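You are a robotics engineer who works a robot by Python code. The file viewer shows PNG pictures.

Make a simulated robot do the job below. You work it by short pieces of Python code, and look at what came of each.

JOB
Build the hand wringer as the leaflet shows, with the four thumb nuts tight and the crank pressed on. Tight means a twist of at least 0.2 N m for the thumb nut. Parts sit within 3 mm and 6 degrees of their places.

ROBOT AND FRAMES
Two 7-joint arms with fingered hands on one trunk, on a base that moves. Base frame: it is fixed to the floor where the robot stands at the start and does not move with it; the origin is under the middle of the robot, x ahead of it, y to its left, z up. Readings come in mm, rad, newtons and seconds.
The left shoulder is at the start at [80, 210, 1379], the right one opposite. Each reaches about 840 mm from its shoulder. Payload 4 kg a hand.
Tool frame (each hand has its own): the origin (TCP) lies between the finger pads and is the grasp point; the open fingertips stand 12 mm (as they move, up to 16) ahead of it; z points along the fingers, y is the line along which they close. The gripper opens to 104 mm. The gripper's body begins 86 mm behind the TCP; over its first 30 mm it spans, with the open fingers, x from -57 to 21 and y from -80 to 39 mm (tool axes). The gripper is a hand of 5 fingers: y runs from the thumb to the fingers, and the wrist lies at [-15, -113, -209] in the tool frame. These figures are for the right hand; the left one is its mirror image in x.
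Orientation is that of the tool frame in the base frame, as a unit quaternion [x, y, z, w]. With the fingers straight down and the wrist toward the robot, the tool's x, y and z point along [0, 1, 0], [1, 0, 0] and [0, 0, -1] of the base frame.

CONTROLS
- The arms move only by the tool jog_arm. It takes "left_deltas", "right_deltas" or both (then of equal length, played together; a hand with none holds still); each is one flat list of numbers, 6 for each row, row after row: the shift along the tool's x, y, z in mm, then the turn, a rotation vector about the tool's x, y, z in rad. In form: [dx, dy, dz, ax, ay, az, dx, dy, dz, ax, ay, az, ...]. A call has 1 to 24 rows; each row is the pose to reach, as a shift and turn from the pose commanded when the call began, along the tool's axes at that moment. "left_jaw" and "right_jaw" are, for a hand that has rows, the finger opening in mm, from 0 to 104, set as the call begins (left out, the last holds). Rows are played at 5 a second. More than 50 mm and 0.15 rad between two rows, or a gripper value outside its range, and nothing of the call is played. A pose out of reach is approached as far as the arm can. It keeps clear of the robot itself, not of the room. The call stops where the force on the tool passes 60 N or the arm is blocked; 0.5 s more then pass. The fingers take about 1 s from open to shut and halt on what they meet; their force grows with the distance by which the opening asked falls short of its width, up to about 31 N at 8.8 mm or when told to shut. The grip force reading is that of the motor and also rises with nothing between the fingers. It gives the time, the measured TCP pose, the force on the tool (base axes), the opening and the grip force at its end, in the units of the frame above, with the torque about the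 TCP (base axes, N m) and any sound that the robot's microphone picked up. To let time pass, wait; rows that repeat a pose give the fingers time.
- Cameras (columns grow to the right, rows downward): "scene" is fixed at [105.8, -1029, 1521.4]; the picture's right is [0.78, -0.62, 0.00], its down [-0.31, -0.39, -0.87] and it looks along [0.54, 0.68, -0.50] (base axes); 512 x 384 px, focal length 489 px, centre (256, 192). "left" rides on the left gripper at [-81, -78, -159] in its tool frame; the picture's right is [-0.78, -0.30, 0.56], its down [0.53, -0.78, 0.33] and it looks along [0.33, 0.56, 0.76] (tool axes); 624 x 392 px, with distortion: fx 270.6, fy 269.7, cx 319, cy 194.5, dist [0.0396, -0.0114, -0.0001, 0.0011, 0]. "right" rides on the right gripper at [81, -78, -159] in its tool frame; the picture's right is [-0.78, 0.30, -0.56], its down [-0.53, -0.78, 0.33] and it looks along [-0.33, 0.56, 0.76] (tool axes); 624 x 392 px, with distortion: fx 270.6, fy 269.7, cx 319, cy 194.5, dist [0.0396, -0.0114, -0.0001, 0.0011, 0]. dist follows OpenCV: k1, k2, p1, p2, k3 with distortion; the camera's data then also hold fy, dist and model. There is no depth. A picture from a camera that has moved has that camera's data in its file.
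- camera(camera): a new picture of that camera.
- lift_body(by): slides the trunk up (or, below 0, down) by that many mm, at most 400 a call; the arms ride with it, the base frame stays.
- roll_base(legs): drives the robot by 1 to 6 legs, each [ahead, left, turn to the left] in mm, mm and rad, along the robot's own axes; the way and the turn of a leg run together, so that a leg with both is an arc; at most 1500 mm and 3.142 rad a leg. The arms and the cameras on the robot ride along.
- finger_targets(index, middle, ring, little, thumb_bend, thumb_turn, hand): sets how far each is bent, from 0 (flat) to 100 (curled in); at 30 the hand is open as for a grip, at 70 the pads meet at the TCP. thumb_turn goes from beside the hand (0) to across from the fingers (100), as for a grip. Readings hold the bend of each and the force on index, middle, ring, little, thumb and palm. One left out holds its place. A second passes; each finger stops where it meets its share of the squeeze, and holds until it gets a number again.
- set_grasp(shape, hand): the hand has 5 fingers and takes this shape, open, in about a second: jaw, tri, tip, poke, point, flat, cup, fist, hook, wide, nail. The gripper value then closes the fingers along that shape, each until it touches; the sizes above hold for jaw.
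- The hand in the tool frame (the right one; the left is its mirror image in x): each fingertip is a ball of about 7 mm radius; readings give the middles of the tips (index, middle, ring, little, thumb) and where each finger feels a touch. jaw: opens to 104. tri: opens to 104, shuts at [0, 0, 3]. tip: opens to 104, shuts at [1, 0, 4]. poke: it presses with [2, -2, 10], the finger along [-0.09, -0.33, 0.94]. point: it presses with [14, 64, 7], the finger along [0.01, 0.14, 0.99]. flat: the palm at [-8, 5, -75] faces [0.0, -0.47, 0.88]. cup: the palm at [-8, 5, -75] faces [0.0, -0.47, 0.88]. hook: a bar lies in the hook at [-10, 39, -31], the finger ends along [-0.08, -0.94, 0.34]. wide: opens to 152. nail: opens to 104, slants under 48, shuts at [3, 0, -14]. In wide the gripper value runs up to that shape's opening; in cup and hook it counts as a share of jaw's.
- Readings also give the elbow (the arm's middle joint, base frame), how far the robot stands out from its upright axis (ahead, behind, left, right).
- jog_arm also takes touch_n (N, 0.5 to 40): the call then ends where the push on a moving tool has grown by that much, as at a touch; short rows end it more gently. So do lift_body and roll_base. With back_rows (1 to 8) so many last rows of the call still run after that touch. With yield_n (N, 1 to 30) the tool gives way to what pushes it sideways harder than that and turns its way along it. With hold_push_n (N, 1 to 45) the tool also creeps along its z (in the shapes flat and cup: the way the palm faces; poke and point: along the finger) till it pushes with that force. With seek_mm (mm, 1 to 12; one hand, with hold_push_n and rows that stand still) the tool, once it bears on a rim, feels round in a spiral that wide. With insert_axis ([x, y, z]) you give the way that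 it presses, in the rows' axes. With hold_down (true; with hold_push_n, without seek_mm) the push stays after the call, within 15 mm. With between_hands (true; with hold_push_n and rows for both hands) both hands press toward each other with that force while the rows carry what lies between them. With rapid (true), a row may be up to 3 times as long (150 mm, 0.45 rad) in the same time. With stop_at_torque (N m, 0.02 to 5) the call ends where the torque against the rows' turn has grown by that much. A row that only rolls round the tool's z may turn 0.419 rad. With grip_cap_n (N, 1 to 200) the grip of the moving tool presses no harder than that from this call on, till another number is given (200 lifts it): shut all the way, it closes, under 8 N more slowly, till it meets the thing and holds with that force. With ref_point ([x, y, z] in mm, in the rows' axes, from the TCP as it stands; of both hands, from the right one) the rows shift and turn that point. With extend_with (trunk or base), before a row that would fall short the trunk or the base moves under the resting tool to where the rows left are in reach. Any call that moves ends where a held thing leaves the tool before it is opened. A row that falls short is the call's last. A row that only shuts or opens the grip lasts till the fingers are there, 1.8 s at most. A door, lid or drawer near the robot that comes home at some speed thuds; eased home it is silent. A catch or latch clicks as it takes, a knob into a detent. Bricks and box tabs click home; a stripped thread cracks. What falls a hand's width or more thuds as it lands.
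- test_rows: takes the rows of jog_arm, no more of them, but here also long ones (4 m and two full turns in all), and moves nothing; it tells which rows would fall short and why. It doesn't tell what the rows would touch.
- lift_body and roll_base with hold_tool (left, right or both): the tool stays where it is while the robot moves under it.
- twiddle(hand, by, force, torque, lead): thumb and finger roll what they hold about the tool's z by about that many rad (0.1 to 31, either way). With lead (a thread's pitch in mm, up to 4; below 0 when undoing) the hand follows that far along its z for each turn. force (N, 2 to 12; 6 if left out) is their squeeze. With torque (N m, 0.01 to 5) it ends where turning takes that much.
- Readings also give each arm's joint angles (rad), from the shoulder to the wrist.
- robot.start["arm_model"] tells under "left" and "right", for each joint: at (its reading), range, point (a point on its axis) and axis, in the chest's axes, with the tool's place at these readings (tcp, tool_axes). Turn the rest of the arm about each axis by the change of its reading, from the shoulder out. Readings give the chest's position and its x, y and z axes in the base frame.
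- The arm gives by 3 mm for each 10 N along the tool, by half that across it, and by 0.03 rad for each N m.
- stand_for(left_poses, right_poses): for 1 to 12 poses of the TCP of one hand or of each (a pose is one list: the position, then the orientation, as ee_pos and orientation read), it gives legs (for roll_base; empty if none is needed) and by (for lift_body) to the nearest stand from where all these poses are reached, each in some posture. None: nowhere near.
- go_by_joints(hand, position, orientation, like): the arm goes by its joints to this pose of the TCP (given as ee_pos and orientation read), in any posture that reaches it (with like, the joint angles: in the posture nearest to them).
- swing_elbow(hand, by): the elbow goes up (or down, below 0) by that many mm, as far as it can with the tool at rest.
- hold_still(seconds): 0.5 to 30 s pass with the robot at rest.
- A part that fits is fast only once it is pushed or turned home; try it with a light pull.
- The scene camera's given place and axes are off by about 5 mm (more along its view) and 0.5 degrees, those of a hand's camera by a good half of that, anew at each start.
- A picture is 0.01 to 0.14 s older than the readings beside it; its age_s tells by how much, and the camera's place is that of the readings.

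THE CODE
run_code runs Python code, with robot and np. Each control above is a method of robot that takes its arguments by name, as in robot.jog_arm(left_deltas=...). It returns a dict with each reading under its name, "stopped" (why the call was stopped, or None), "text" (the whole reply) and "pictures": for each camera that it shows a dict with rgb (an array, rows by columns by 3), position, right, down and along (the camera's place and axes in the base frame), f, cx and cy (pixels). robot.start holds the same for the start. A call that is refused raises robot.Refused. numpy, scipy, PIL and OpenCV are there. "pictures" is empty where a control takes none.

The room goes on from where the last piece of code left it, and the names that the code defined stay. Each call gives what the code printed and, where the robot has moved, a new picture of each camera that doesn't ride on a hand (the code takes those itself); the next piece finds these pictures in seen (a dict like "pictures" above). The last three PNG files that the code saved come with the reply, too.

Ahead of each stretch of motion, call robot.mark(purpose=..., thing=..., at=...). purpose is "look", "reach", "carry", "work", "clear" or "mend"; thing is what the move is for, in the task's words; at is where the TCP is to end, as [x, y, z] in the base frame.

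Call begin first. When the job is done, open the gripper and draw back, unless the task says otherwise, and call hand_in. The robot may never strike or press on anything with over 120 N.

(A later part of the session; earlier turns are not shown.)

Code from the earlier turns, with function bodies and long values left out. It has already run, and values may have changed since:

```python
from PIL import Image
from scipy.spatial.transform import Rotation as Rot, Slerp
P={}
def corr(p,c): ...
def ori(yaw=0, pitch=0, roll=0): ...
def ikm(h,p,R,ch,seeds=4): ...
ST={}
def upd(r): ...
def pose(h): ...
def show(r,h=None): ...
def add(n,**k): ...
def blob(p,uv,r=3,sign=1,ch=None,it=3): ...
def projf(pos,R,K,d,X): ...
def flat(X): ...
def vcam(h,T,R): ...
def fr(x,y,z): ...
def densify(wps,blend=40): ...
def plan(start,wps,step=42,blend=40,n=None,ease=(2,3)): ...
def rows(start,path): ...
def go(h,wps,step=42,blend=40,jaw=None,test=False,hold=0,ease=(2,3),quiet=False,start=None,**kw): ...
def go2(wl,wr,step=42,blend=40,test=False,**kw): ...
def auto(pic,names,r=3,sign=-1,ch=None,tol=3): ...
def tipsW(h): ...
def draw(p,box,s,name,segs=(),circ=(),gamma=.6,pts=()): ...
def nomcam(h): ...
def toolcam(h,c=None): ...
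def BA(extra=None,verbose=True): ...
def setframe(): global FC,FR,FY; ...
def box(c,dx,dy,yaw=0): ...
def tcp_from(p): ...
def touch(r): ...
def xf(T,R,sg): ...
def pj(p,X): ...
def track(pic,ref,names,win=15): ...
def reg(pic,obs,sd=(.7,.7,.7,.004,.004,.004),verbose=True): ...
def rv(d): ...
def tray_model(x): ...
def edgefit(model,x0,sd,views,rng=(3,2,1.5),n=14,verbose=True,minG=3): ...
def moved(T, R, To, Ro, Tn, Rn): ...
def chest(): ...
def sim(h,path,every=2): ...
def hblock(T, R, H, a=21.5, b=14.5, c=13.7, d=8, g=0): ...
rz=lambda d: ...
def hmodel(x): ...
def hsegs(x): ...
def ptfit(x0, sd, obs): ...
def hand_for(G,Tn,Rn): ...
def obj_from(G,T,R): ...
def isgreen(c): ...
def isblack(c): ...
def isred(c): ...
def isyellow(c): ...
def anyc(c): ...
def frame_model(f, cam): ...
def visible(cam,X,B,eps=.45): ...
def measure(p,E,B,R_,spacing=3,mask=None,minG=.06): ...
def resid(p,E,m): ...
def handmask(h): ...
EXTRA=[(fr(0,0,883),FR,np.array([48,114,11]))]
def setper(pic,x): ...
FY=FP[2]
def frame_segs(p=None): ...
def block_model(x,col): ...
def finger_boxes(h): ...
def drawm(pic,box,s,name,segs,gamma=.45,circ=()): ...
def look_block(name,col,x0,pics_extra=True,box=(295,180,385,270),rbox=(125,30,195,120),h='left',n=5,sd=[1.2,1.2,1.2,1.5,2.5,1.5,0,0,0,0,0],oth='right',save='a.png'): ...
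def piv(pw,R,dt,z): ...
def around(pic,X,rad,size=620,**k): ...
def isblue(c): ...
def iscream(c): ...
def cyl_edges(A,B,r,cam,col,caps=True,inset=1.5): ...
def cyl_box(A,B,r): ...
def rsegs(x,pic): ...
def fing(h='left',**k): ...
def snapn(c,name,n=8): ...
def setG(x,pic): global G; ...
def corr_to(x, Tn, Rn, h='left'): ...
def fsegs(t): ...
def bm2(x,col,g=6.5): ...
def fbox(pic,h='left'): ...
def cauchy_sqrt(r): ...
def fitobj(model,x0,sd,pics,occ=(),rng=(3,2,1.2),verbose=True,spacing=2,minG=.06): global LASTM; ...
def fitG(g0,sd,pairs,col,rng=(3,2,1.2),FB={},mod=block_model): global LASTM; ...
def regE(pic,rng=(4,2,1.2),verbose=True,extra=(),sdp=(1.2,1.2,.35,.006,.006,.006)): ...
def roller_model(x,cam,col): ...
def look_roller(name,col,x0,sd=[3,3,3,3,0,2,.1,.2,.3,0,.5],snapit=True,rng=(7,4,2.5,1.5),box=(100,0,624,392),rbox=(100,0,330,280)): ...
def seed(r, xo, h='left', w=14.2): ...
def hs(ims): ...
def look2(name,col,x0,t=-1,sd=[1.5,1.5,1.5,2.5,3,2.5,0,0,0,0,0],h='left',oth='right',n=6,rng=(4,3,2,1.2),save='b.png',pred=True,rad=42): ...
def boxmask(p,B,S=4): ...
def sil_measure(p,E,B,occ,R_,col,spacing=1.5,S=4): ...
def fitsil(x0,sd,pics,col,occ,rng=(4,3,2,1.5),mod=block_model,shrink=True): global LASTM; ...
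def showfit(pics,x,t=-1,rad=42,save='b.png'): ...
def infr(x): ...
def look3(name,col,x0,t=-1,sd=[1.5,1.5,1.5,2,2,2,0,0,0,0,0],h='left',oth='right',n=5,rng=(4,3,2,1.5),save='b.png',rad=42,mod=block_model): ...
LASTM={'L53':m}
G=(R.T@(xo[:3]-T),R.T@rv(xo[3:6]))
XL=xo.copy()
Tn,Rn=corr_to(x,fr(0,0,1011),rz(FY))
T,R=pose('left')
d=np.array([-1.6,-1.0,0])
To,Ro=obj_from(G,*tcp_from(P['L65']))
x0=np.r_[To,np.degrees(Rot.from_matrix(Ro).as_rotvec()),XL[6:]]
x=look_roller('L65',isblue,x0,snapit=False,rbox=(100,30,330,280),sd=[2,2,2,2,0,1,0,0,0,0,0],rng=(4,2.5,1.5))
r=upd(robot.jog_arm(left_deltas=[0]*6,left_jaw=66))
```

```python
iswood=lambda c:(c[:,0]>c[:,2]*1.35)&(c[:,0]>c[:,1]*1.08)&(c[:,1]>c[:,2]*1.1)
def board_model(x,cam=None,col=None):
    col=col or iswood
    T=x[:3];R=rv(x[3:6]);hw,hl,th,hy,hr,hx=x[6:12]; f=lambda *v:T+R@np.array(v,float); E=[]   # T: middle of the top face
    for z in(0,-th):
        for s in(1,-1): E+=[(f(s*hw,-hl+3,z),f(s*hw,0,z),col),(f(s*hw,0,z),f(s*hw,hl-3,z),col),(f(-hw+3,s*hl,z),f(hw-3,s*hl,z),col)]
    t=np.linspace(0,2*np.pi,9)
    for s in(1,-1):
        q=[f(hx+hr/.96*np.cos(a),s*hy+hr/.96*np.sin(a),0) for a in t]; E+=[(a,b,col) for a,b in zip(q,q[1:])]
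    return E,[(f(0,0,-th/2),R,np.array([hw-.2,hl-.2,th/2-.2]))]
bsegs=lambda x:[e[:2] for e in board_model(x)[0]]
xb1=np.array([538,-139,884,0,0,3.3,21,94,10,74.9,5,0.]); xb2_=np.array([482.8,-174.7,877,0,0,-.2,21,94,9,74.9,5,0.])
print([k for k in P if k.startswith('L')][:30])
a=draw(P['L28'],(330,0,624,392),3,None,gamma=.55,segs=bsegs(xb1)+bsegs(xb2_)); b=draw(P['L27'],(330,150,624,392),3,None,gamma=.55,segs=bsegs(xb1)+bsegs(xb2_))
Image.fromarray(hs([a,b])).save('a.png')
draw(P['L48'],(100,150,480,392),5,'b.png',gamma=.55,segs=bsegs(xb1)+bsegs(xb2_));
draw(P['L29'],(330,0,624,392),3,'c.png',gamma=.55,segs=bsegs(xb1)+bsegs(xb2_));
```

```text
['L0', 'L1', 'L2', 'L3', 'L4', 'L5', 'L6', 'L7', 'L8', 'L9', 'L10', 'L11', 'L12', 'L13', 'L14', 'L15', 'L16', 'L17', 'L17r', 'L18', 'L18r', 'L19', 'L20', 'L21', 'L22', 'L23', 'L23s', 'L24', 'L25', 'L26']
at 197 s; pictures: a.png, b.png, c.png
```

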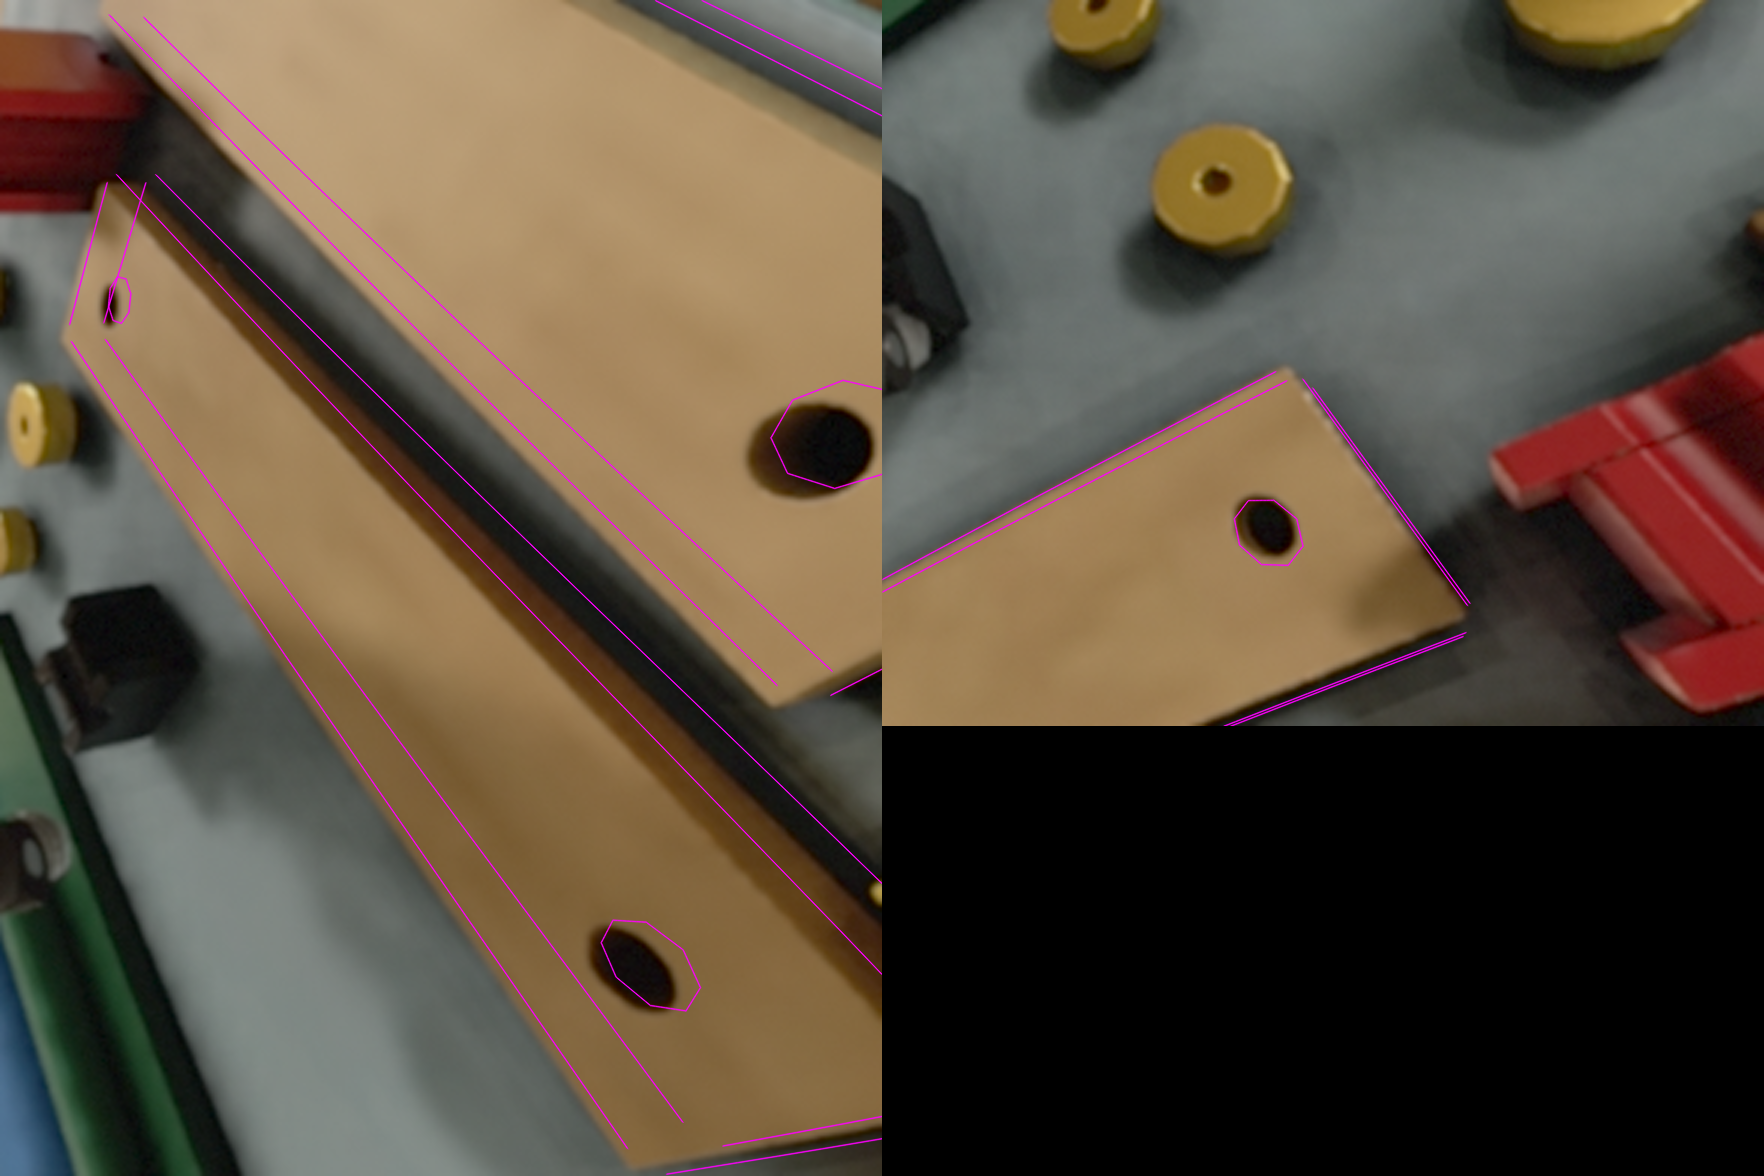

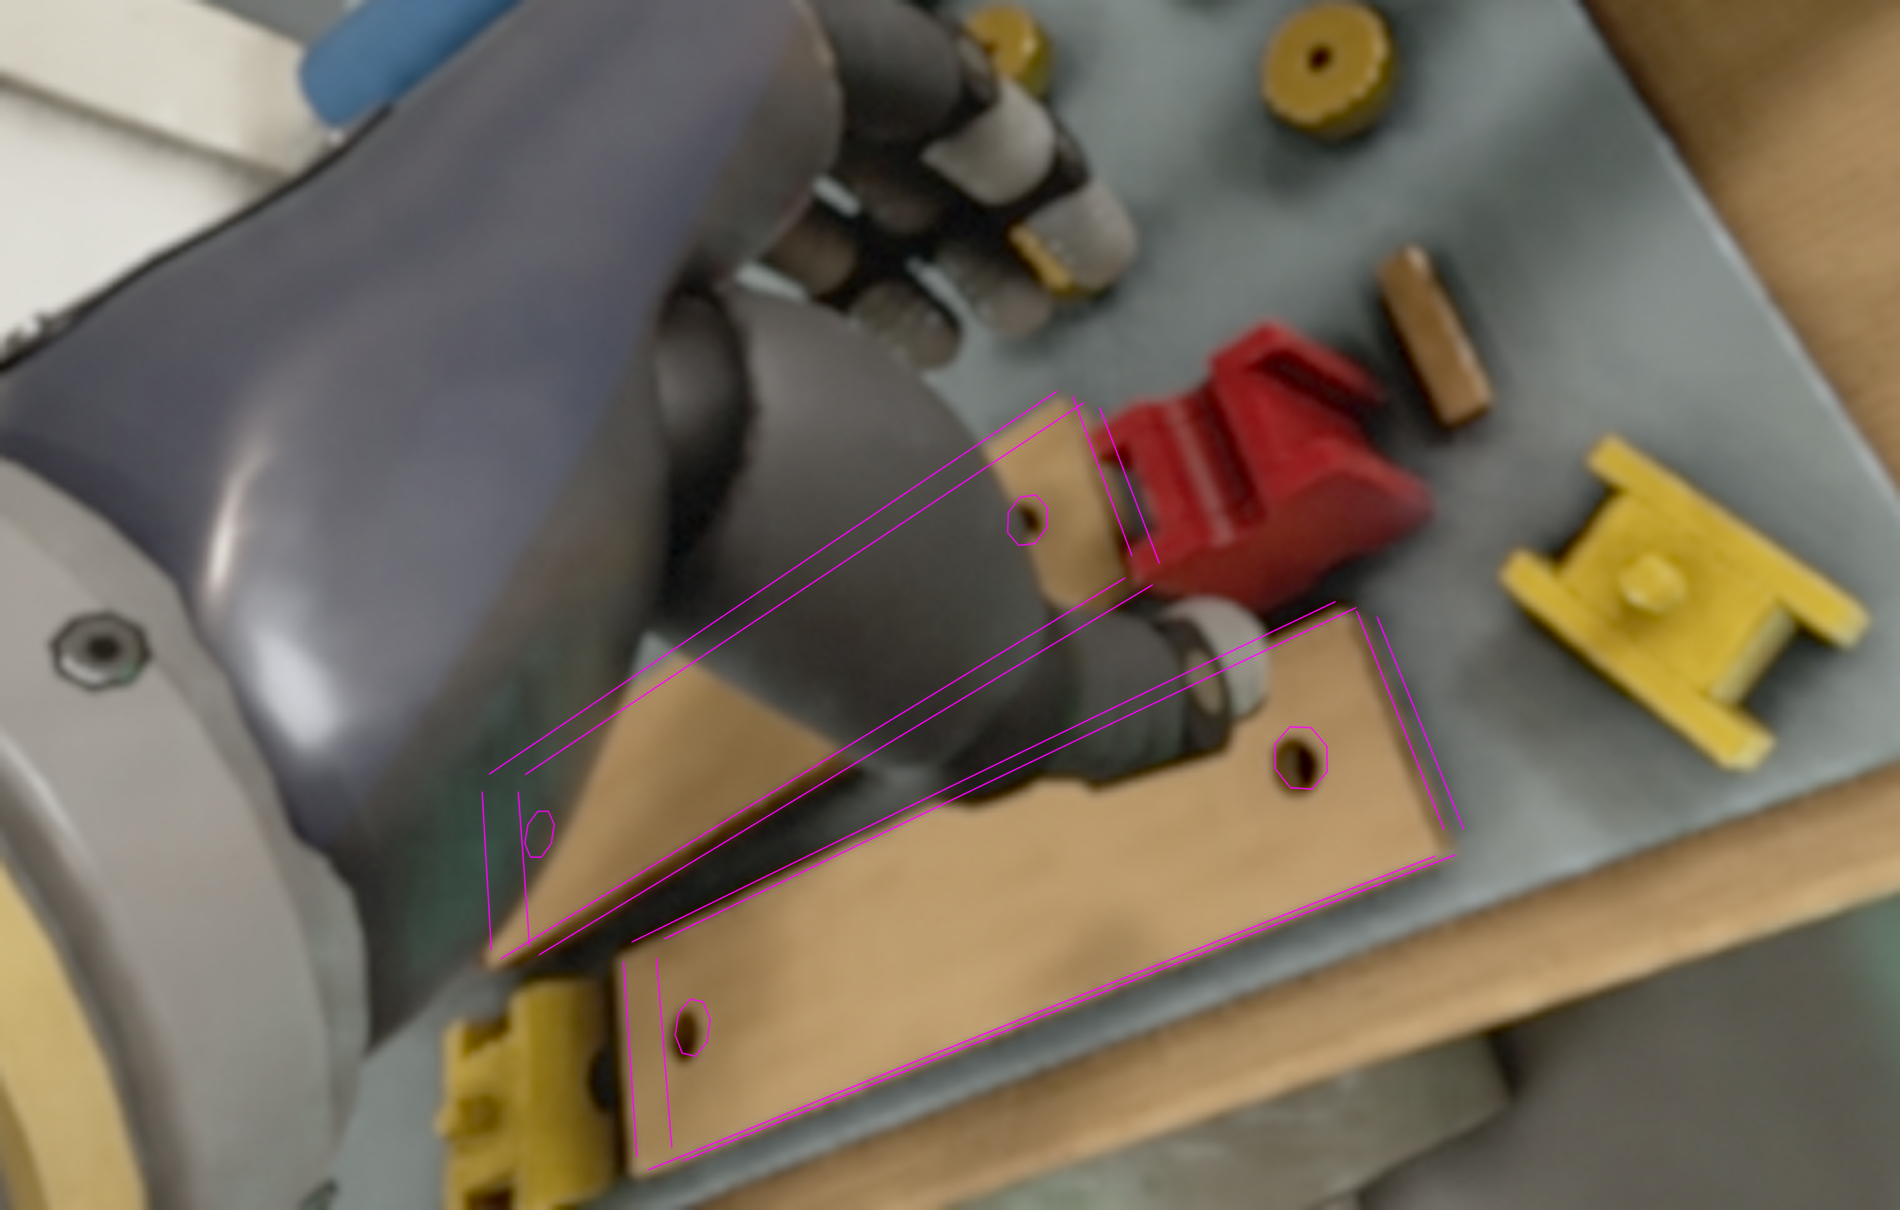

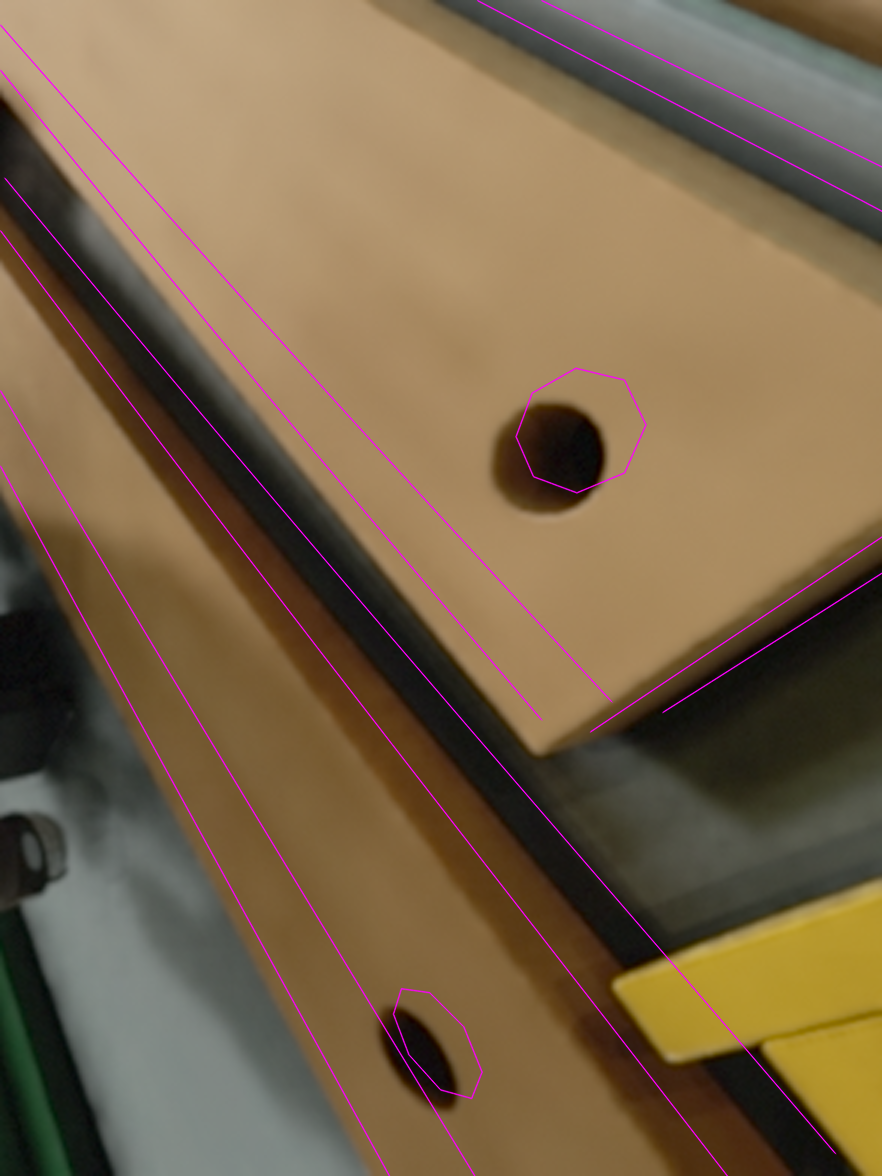

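```python
def top_model(x,cam=None):
    E,B=board_model(x); return [e for i,e in enumerate(E) if i<6 or i>=12],B
pics=['L27','L28','L29','L48','L49']
x0=np.array([537.5,-139,886,0,0,3.3,20,93,10,74.9,4.3,0.]); occ={p:[] for p in pics}
xb1=fitobj(board_model,x0,[2,2,2,1,1,1,.7,1,1,.3,.4,.5],pics,occ,rng=(7,5,3,2),spacing=3,minG=.15); M1=LASTM
x0=np.array([483,-174.7,879,0,0,-.2,20,93,10,74.9,4.3,0.])
xb2_=fitobj(board_model,x0,[2,2,2,1,1,1,.7,1,1,.3,.4,.5],pics[1:],occ,rng=(7,5,3,2),spacing=3,minG=.15)
a=draw(P['L28'],(330,0,624,392),3,None,gamma=.5,segs=bsegs(xb1)+bsegs(xb2_)); b=draw(P['L29'],(330,0,624,392),3,None,gamma=.5,segs=bsegs(xb1)+bsegs(xb2_))
Image.fromarray(hs([a,b])).save('a.png')
draw(P['L48'],(100,150,480,392),5,'b.png',gamma=.55,segs=bsegs(xb1)+bsegs(xb2_));
snapn('right','R20',6); regE('R20',extra=finger_boxes('left')); draw(P['R20'],(0,20,130,130),10,'c.png',gamma=.5,segs=bsegs(xb1)+bsegs(xb2_));
```

```text
fit [538.03, -139.37, 887.23, 0.14, 0.26, 3.74, 19.76, 92.84, 8.99, 75.14, 4.76, 0.04] sd [0.05, 0.03, 0.06, 0.06, 0.15, 0.05, 0.04, 0.04, 0.06, 0.05, 0.04, 0.07] {'L27': 107, 'L28': 157, 'L29': 139, 'L48': 80, 'L49': 55}
fit [482.26, -174.85, 881.06, -1.07, -2.54, -0.91, 20.34, 93.63, 4.86, 75.52, 4.76, 1.19] sd [0.08, 0.08, 0.16, 0.09, 0.4, 0.04, 0.06, 0.09, 0.35, 0.1, 0.03, 0.06] {'L28': 77, 'L29': 103, 'L48': 161, 'L49': 162}
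noise 5.94
R20 n 202 mad 0.35 [-0.9306, -0.6234, 0.0131, -0.0031, -0.0002, 0.0003] tcp shift [-0.4  1.4  0.5]
at 197 s; pictures: a.png, b.png, c.png
```

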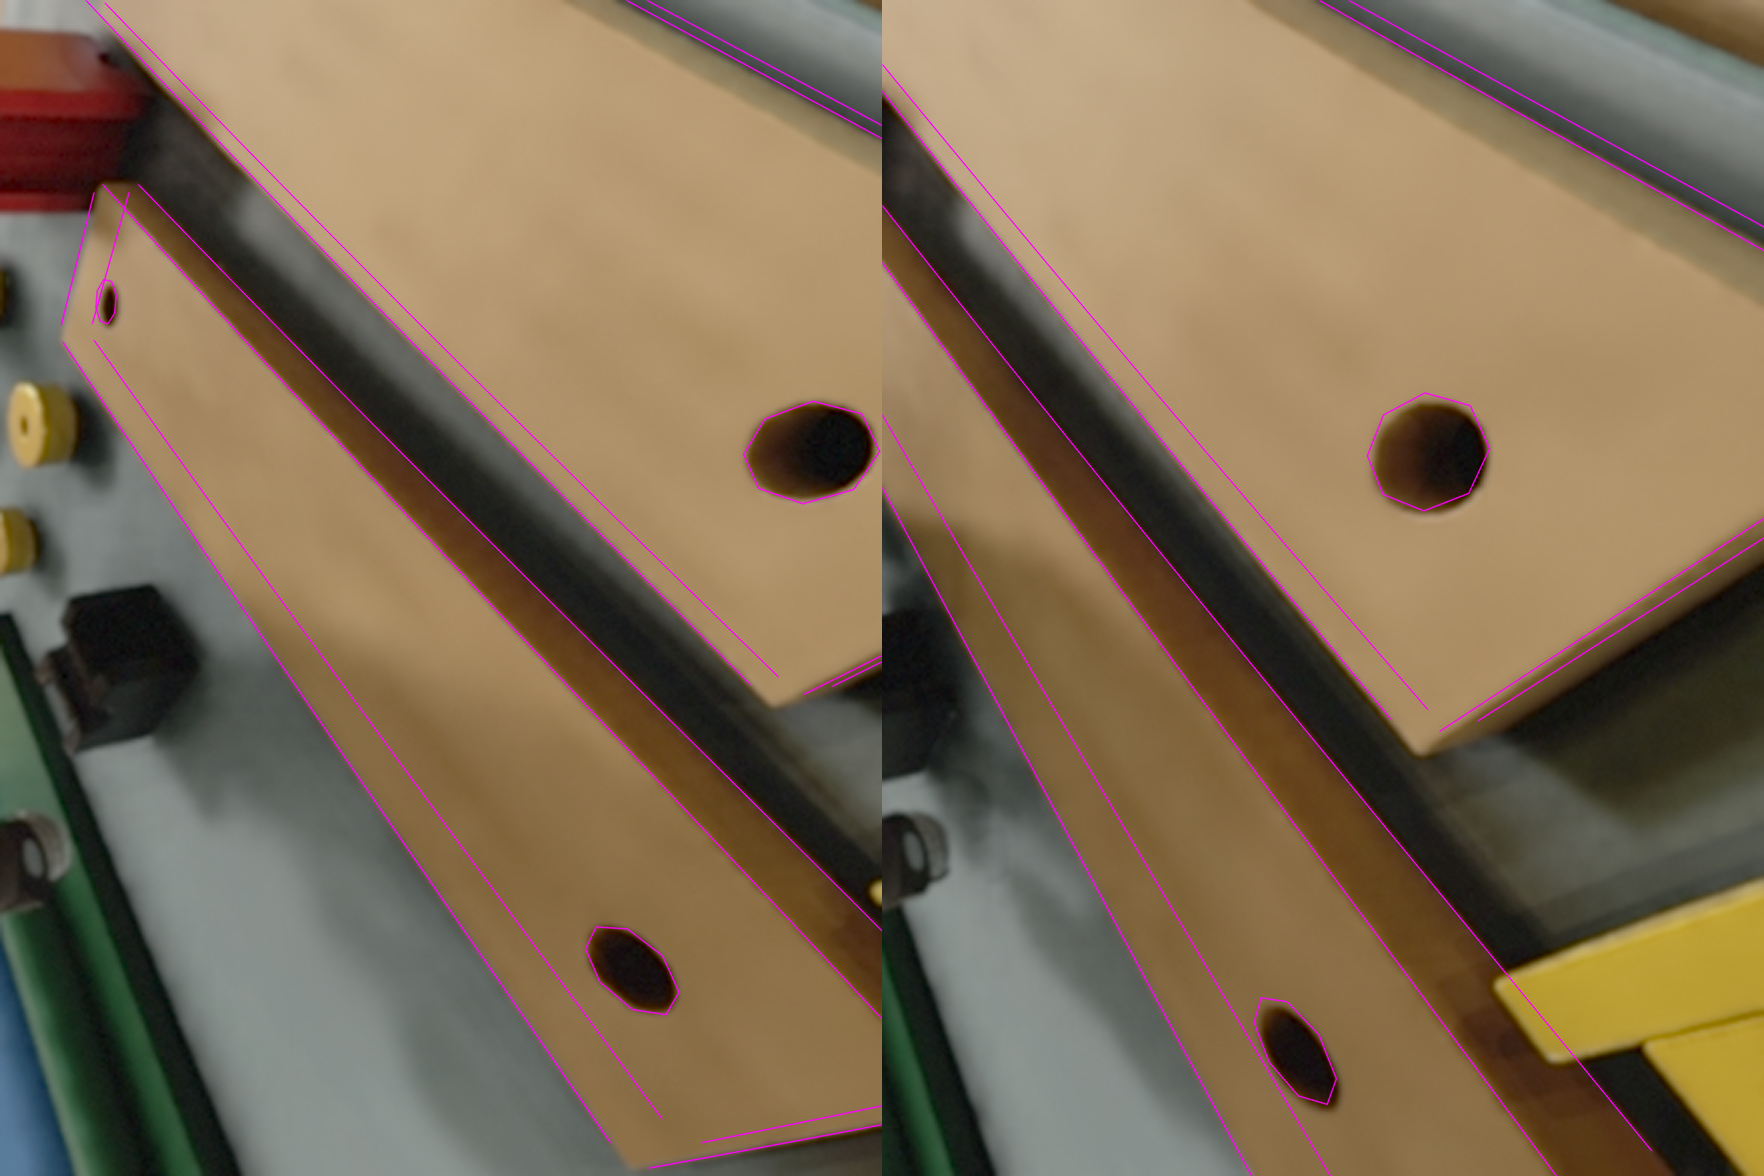

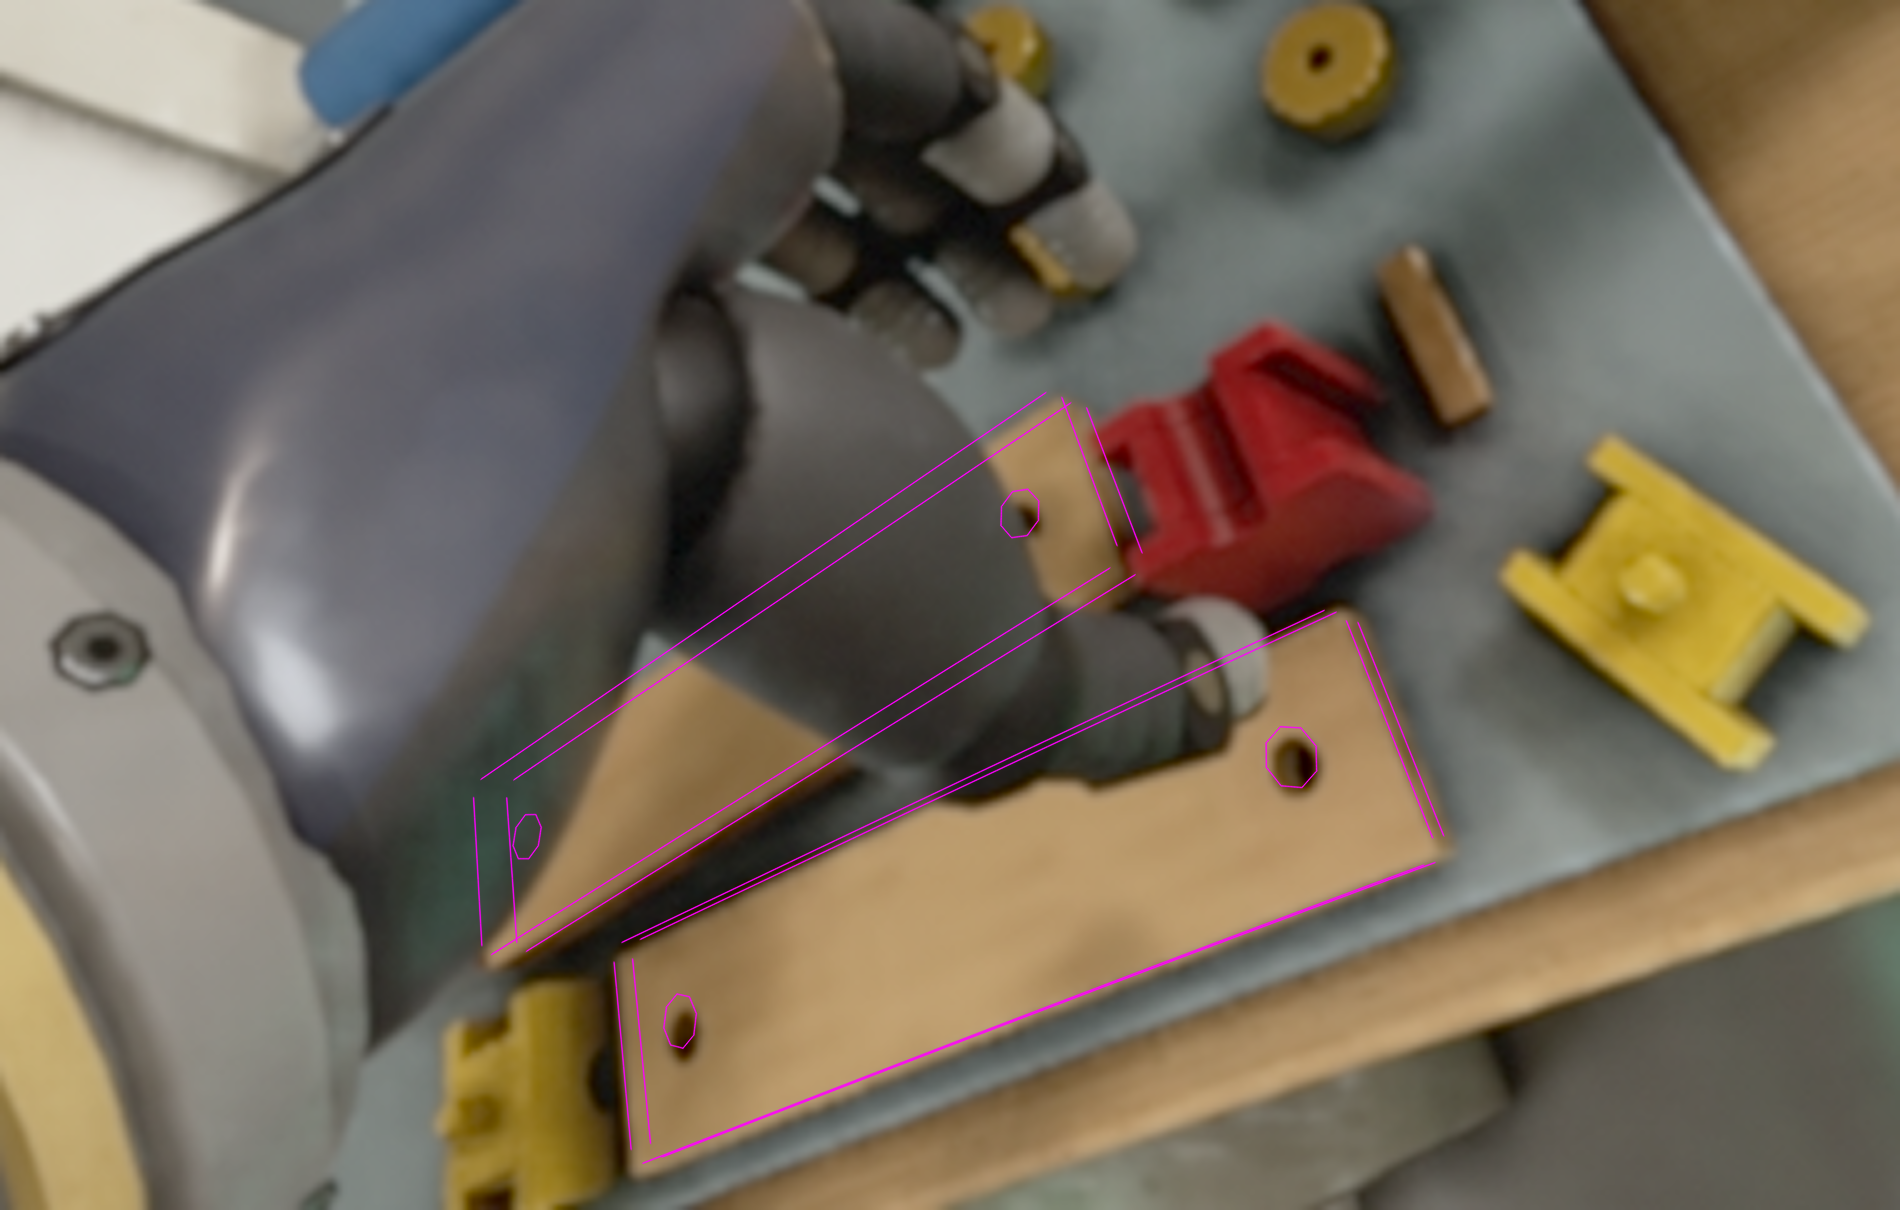

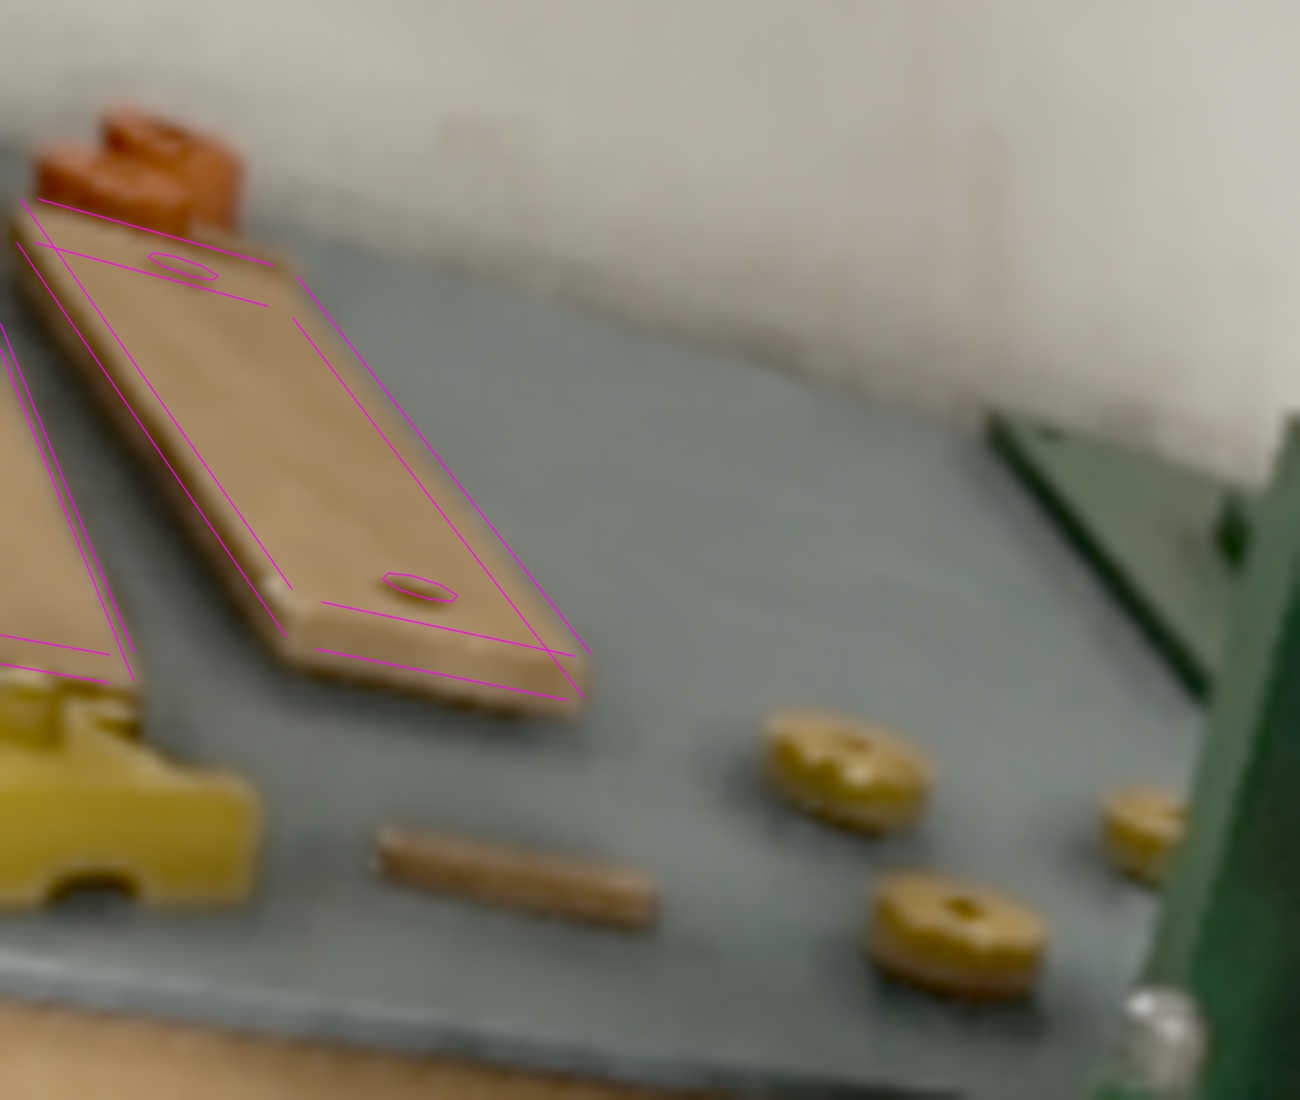

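```python
XD=np.array([0,0,0,0,0,0,19.9,93,9.7,75,4.6,0.])
xb1=np.r_[537.3,-139.3,885.5,0,0,3.6,XD[6:]]; xb2_=np.r_[482.5,-174.8,878,0,0,-.5,XD[6:]]
T,R=pose('left'); Rg=ori(3.6,-2,0); tipT=np.array([0,-47.5,3.]); pt=xb1[:3]+rz(3.6)@np.array([-19.9-9,-42,-3]); Tg=pt-Rg@tipT; print(Tg)
robot.mark(purpose='reach',thing='wooden board',at=Tg.round().tolist())
w=[(T+[0,0,110],R,45),(np.array([590,-380,1100.]),Rg,70),(Tg+[0,-8,95],Rg,35),(Tg+[0,0,30],Rg)]
go('left',w,step=42,test=True)
r=go('left',w,step=42,jaw=80,grip_cap_n=24); touch(r); print(r['left_fingertips'])
snapn('left','L66',5); snapn('right','R21',5); regE('R21')
xb1=fitobj(board_model,xb1,[2,2,.5,.3,.3,1,0,0,0,0,0,0],['L66'],finger_boxes('left'),rng=(5,3,2),spacing=3,minG=.15)
xb2_=fitobj(board_model,xb2_,[2,2,.5,.3,.3,1,0,0,0,0,0,0],['L66'],finger_boxes('left'),rng=(5,3,2),spacing=3,minG=.15)
draw(P['L66'],(150,100,624,392),4,'a.png',gamma=.55,segs=bsegs(xb1)+bsegs(xb2_),pts=list(tipsW('left')));
xl=np.r_[fr(0,0,985),0,0,FY,XL[6:]]; draw(P['R21'],(110,60,290,270),5,'b.png',gamma=.45,segs=rsegs(xl,'R21'));
```

```text
[ 558.57611224 -180.04446175  883.84044639]
17 rows; every row is in reach
left fingertips at the last pose, as now bent (base frame): [[599.0, -183.0, 906.0], [598.0, -166.0, 906.0], [599.0, -149.0, 910.0], [599.0, -133.0, 922.0], [518.0, -181.0, 910.0]]
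t 201.3 stopped: None
  left pos [559.5, -179.1, 911.7] F [-0.3, 0.2, -0.4] T [0.02, 0.01, -0.01] w 80.1 gf 0.2 ff [0.0, 0.1, 0.0, 0.1, 0.0, 0.0] elbow [274.7, -398.0, 1045.1]
  err [ 0.9  0.9 -2.1] [-0.19  0.34 -0.03]
   [] 
[[-6.1, 47.2, 3.5], [11.4, 48.5, 4.3], [28.1, 45.9, 0.0], [42.9, 47.7, -15.6], [0.2, -47.9, 3.5]]
R21 n 206 mad 0.33 [-0.9111, -0.5492, 0.0099, -0.0023, -0.0002, -0.0001] tcp shift [-0.4  1.2  0.3]
fit [538.08, -138.22, 885.37, 0.01, -0.23, 3.69, 19.9, 93.0, 9.7, 75.0, 4.6, 0.0] sd [0.11, 0.13, 0.31, 0.17, 0.27, 0.08] {'L66': 143}
fit [483.51, -173.78, 878.88, -0.27, 0.01, -0.23, 19.9, 93.0, 9.7, 75.0, 4.6, 0.0] sd [0.05, 0.05, 0.23, 0.16, 0.29, 0.05] {'L66': 127}
at 201 s; pictures: scene, a.png, b.png
```

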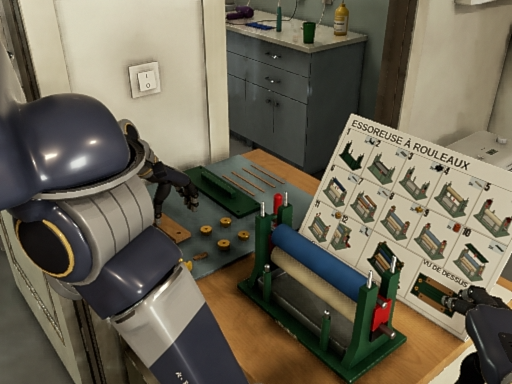

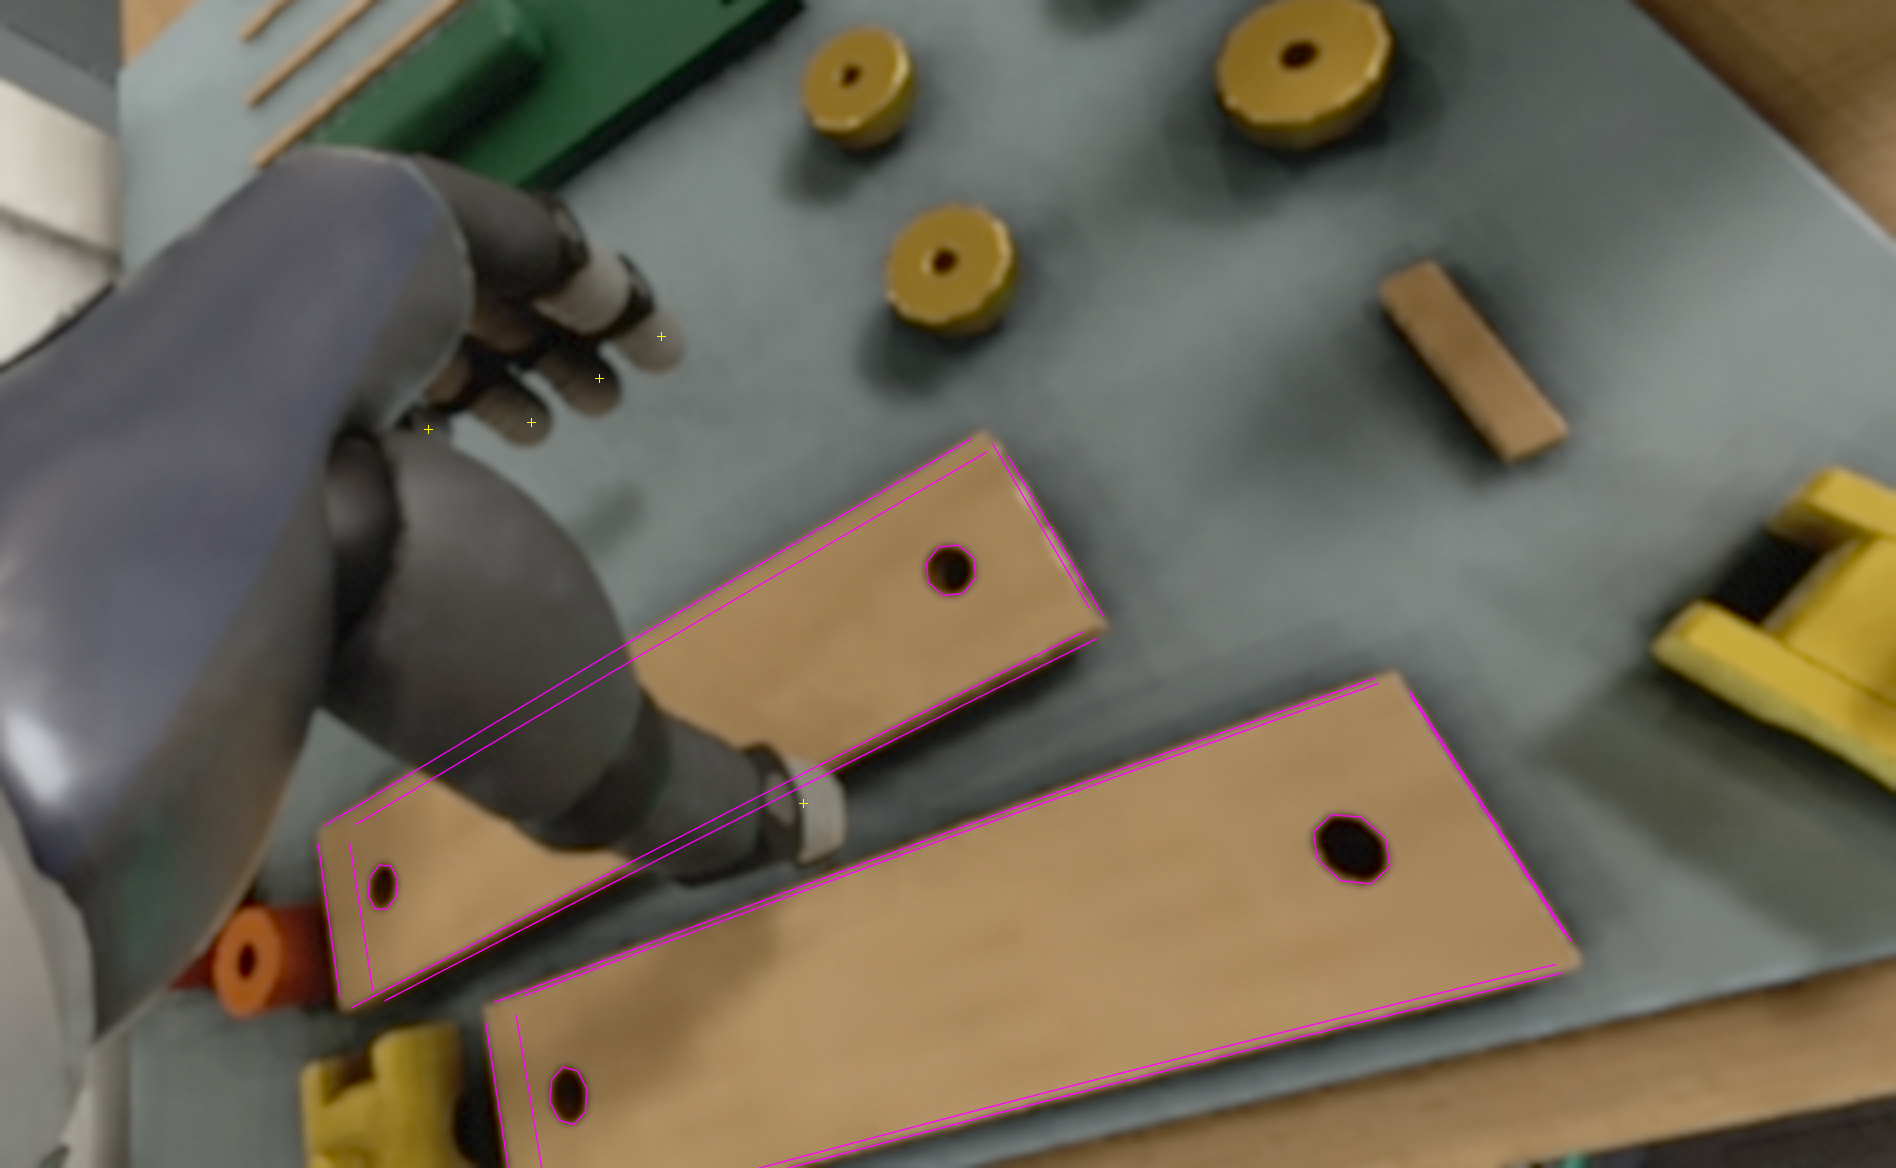

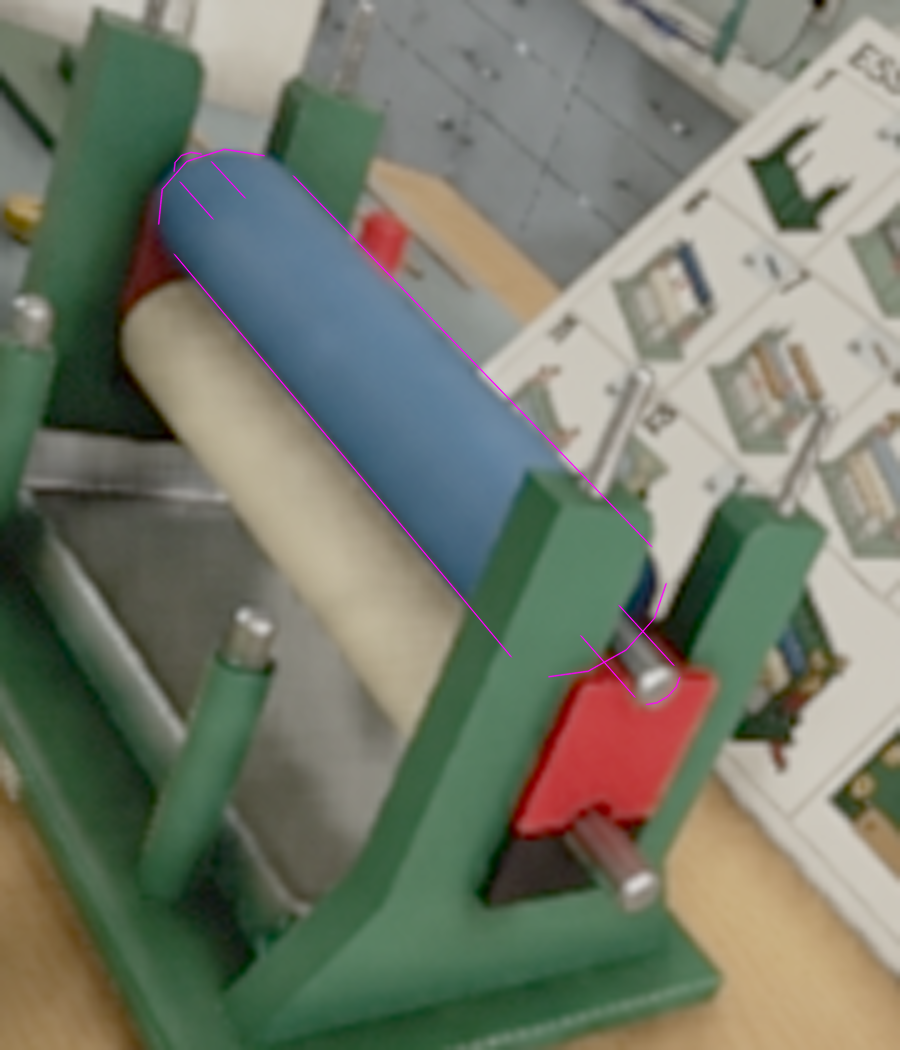

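```python
tipT=np.array(ST['left_fingertips'][4]); Rg=ori(xb1[5],-2,0); pt=xb1[:3]+rz(xb1[5])@np.array([-19.9-8.8,-42,-3.2]); Tg=pt-Rg@tipT; print(Tg)
r=go('left',[(Tg+[0,0,14],Rg,6),(Tg,Rg)],step=6,touch_n=2); touch(r)
print(((tipsW('left')-xb1[:3])@rz(xb1[5])).round(1))
snapn('left','L67',3); draw(P['L67'],(150,100,624,392),4,'a.png',gamma=.55,segs=bsegs(xb1)+bsegs(xb2_),pts=list(tipsW('left')));
```

```text
[ 560.05158769 -179.09027896  883.99458459]
t 203.2 stopped: None
  left pos [560.1, -178.3, 884.2] F [0.4, -0.7, -0.8] T [-0.02, 0.01, -0.03] w 80.1 gf 0.1 ff [0.0, 0.0, 0.0, 0.1, 0.0, 0.0] elbow [262.7, -397.4, 1045.6]
  err [0.  0.8 0.2] [ 0.15 -0.13 -0.21]
   [] 
[[ 66.4 -47.7  -6.2]
 [ 67.8 -30.2  -7. ]
 [ 65.4 -13.5  -2.6]
 [ 67.7   1.3  13. ]
 [-28.6 -41.   -3.1]]
at 203 s; pictures: scene, a.png
```

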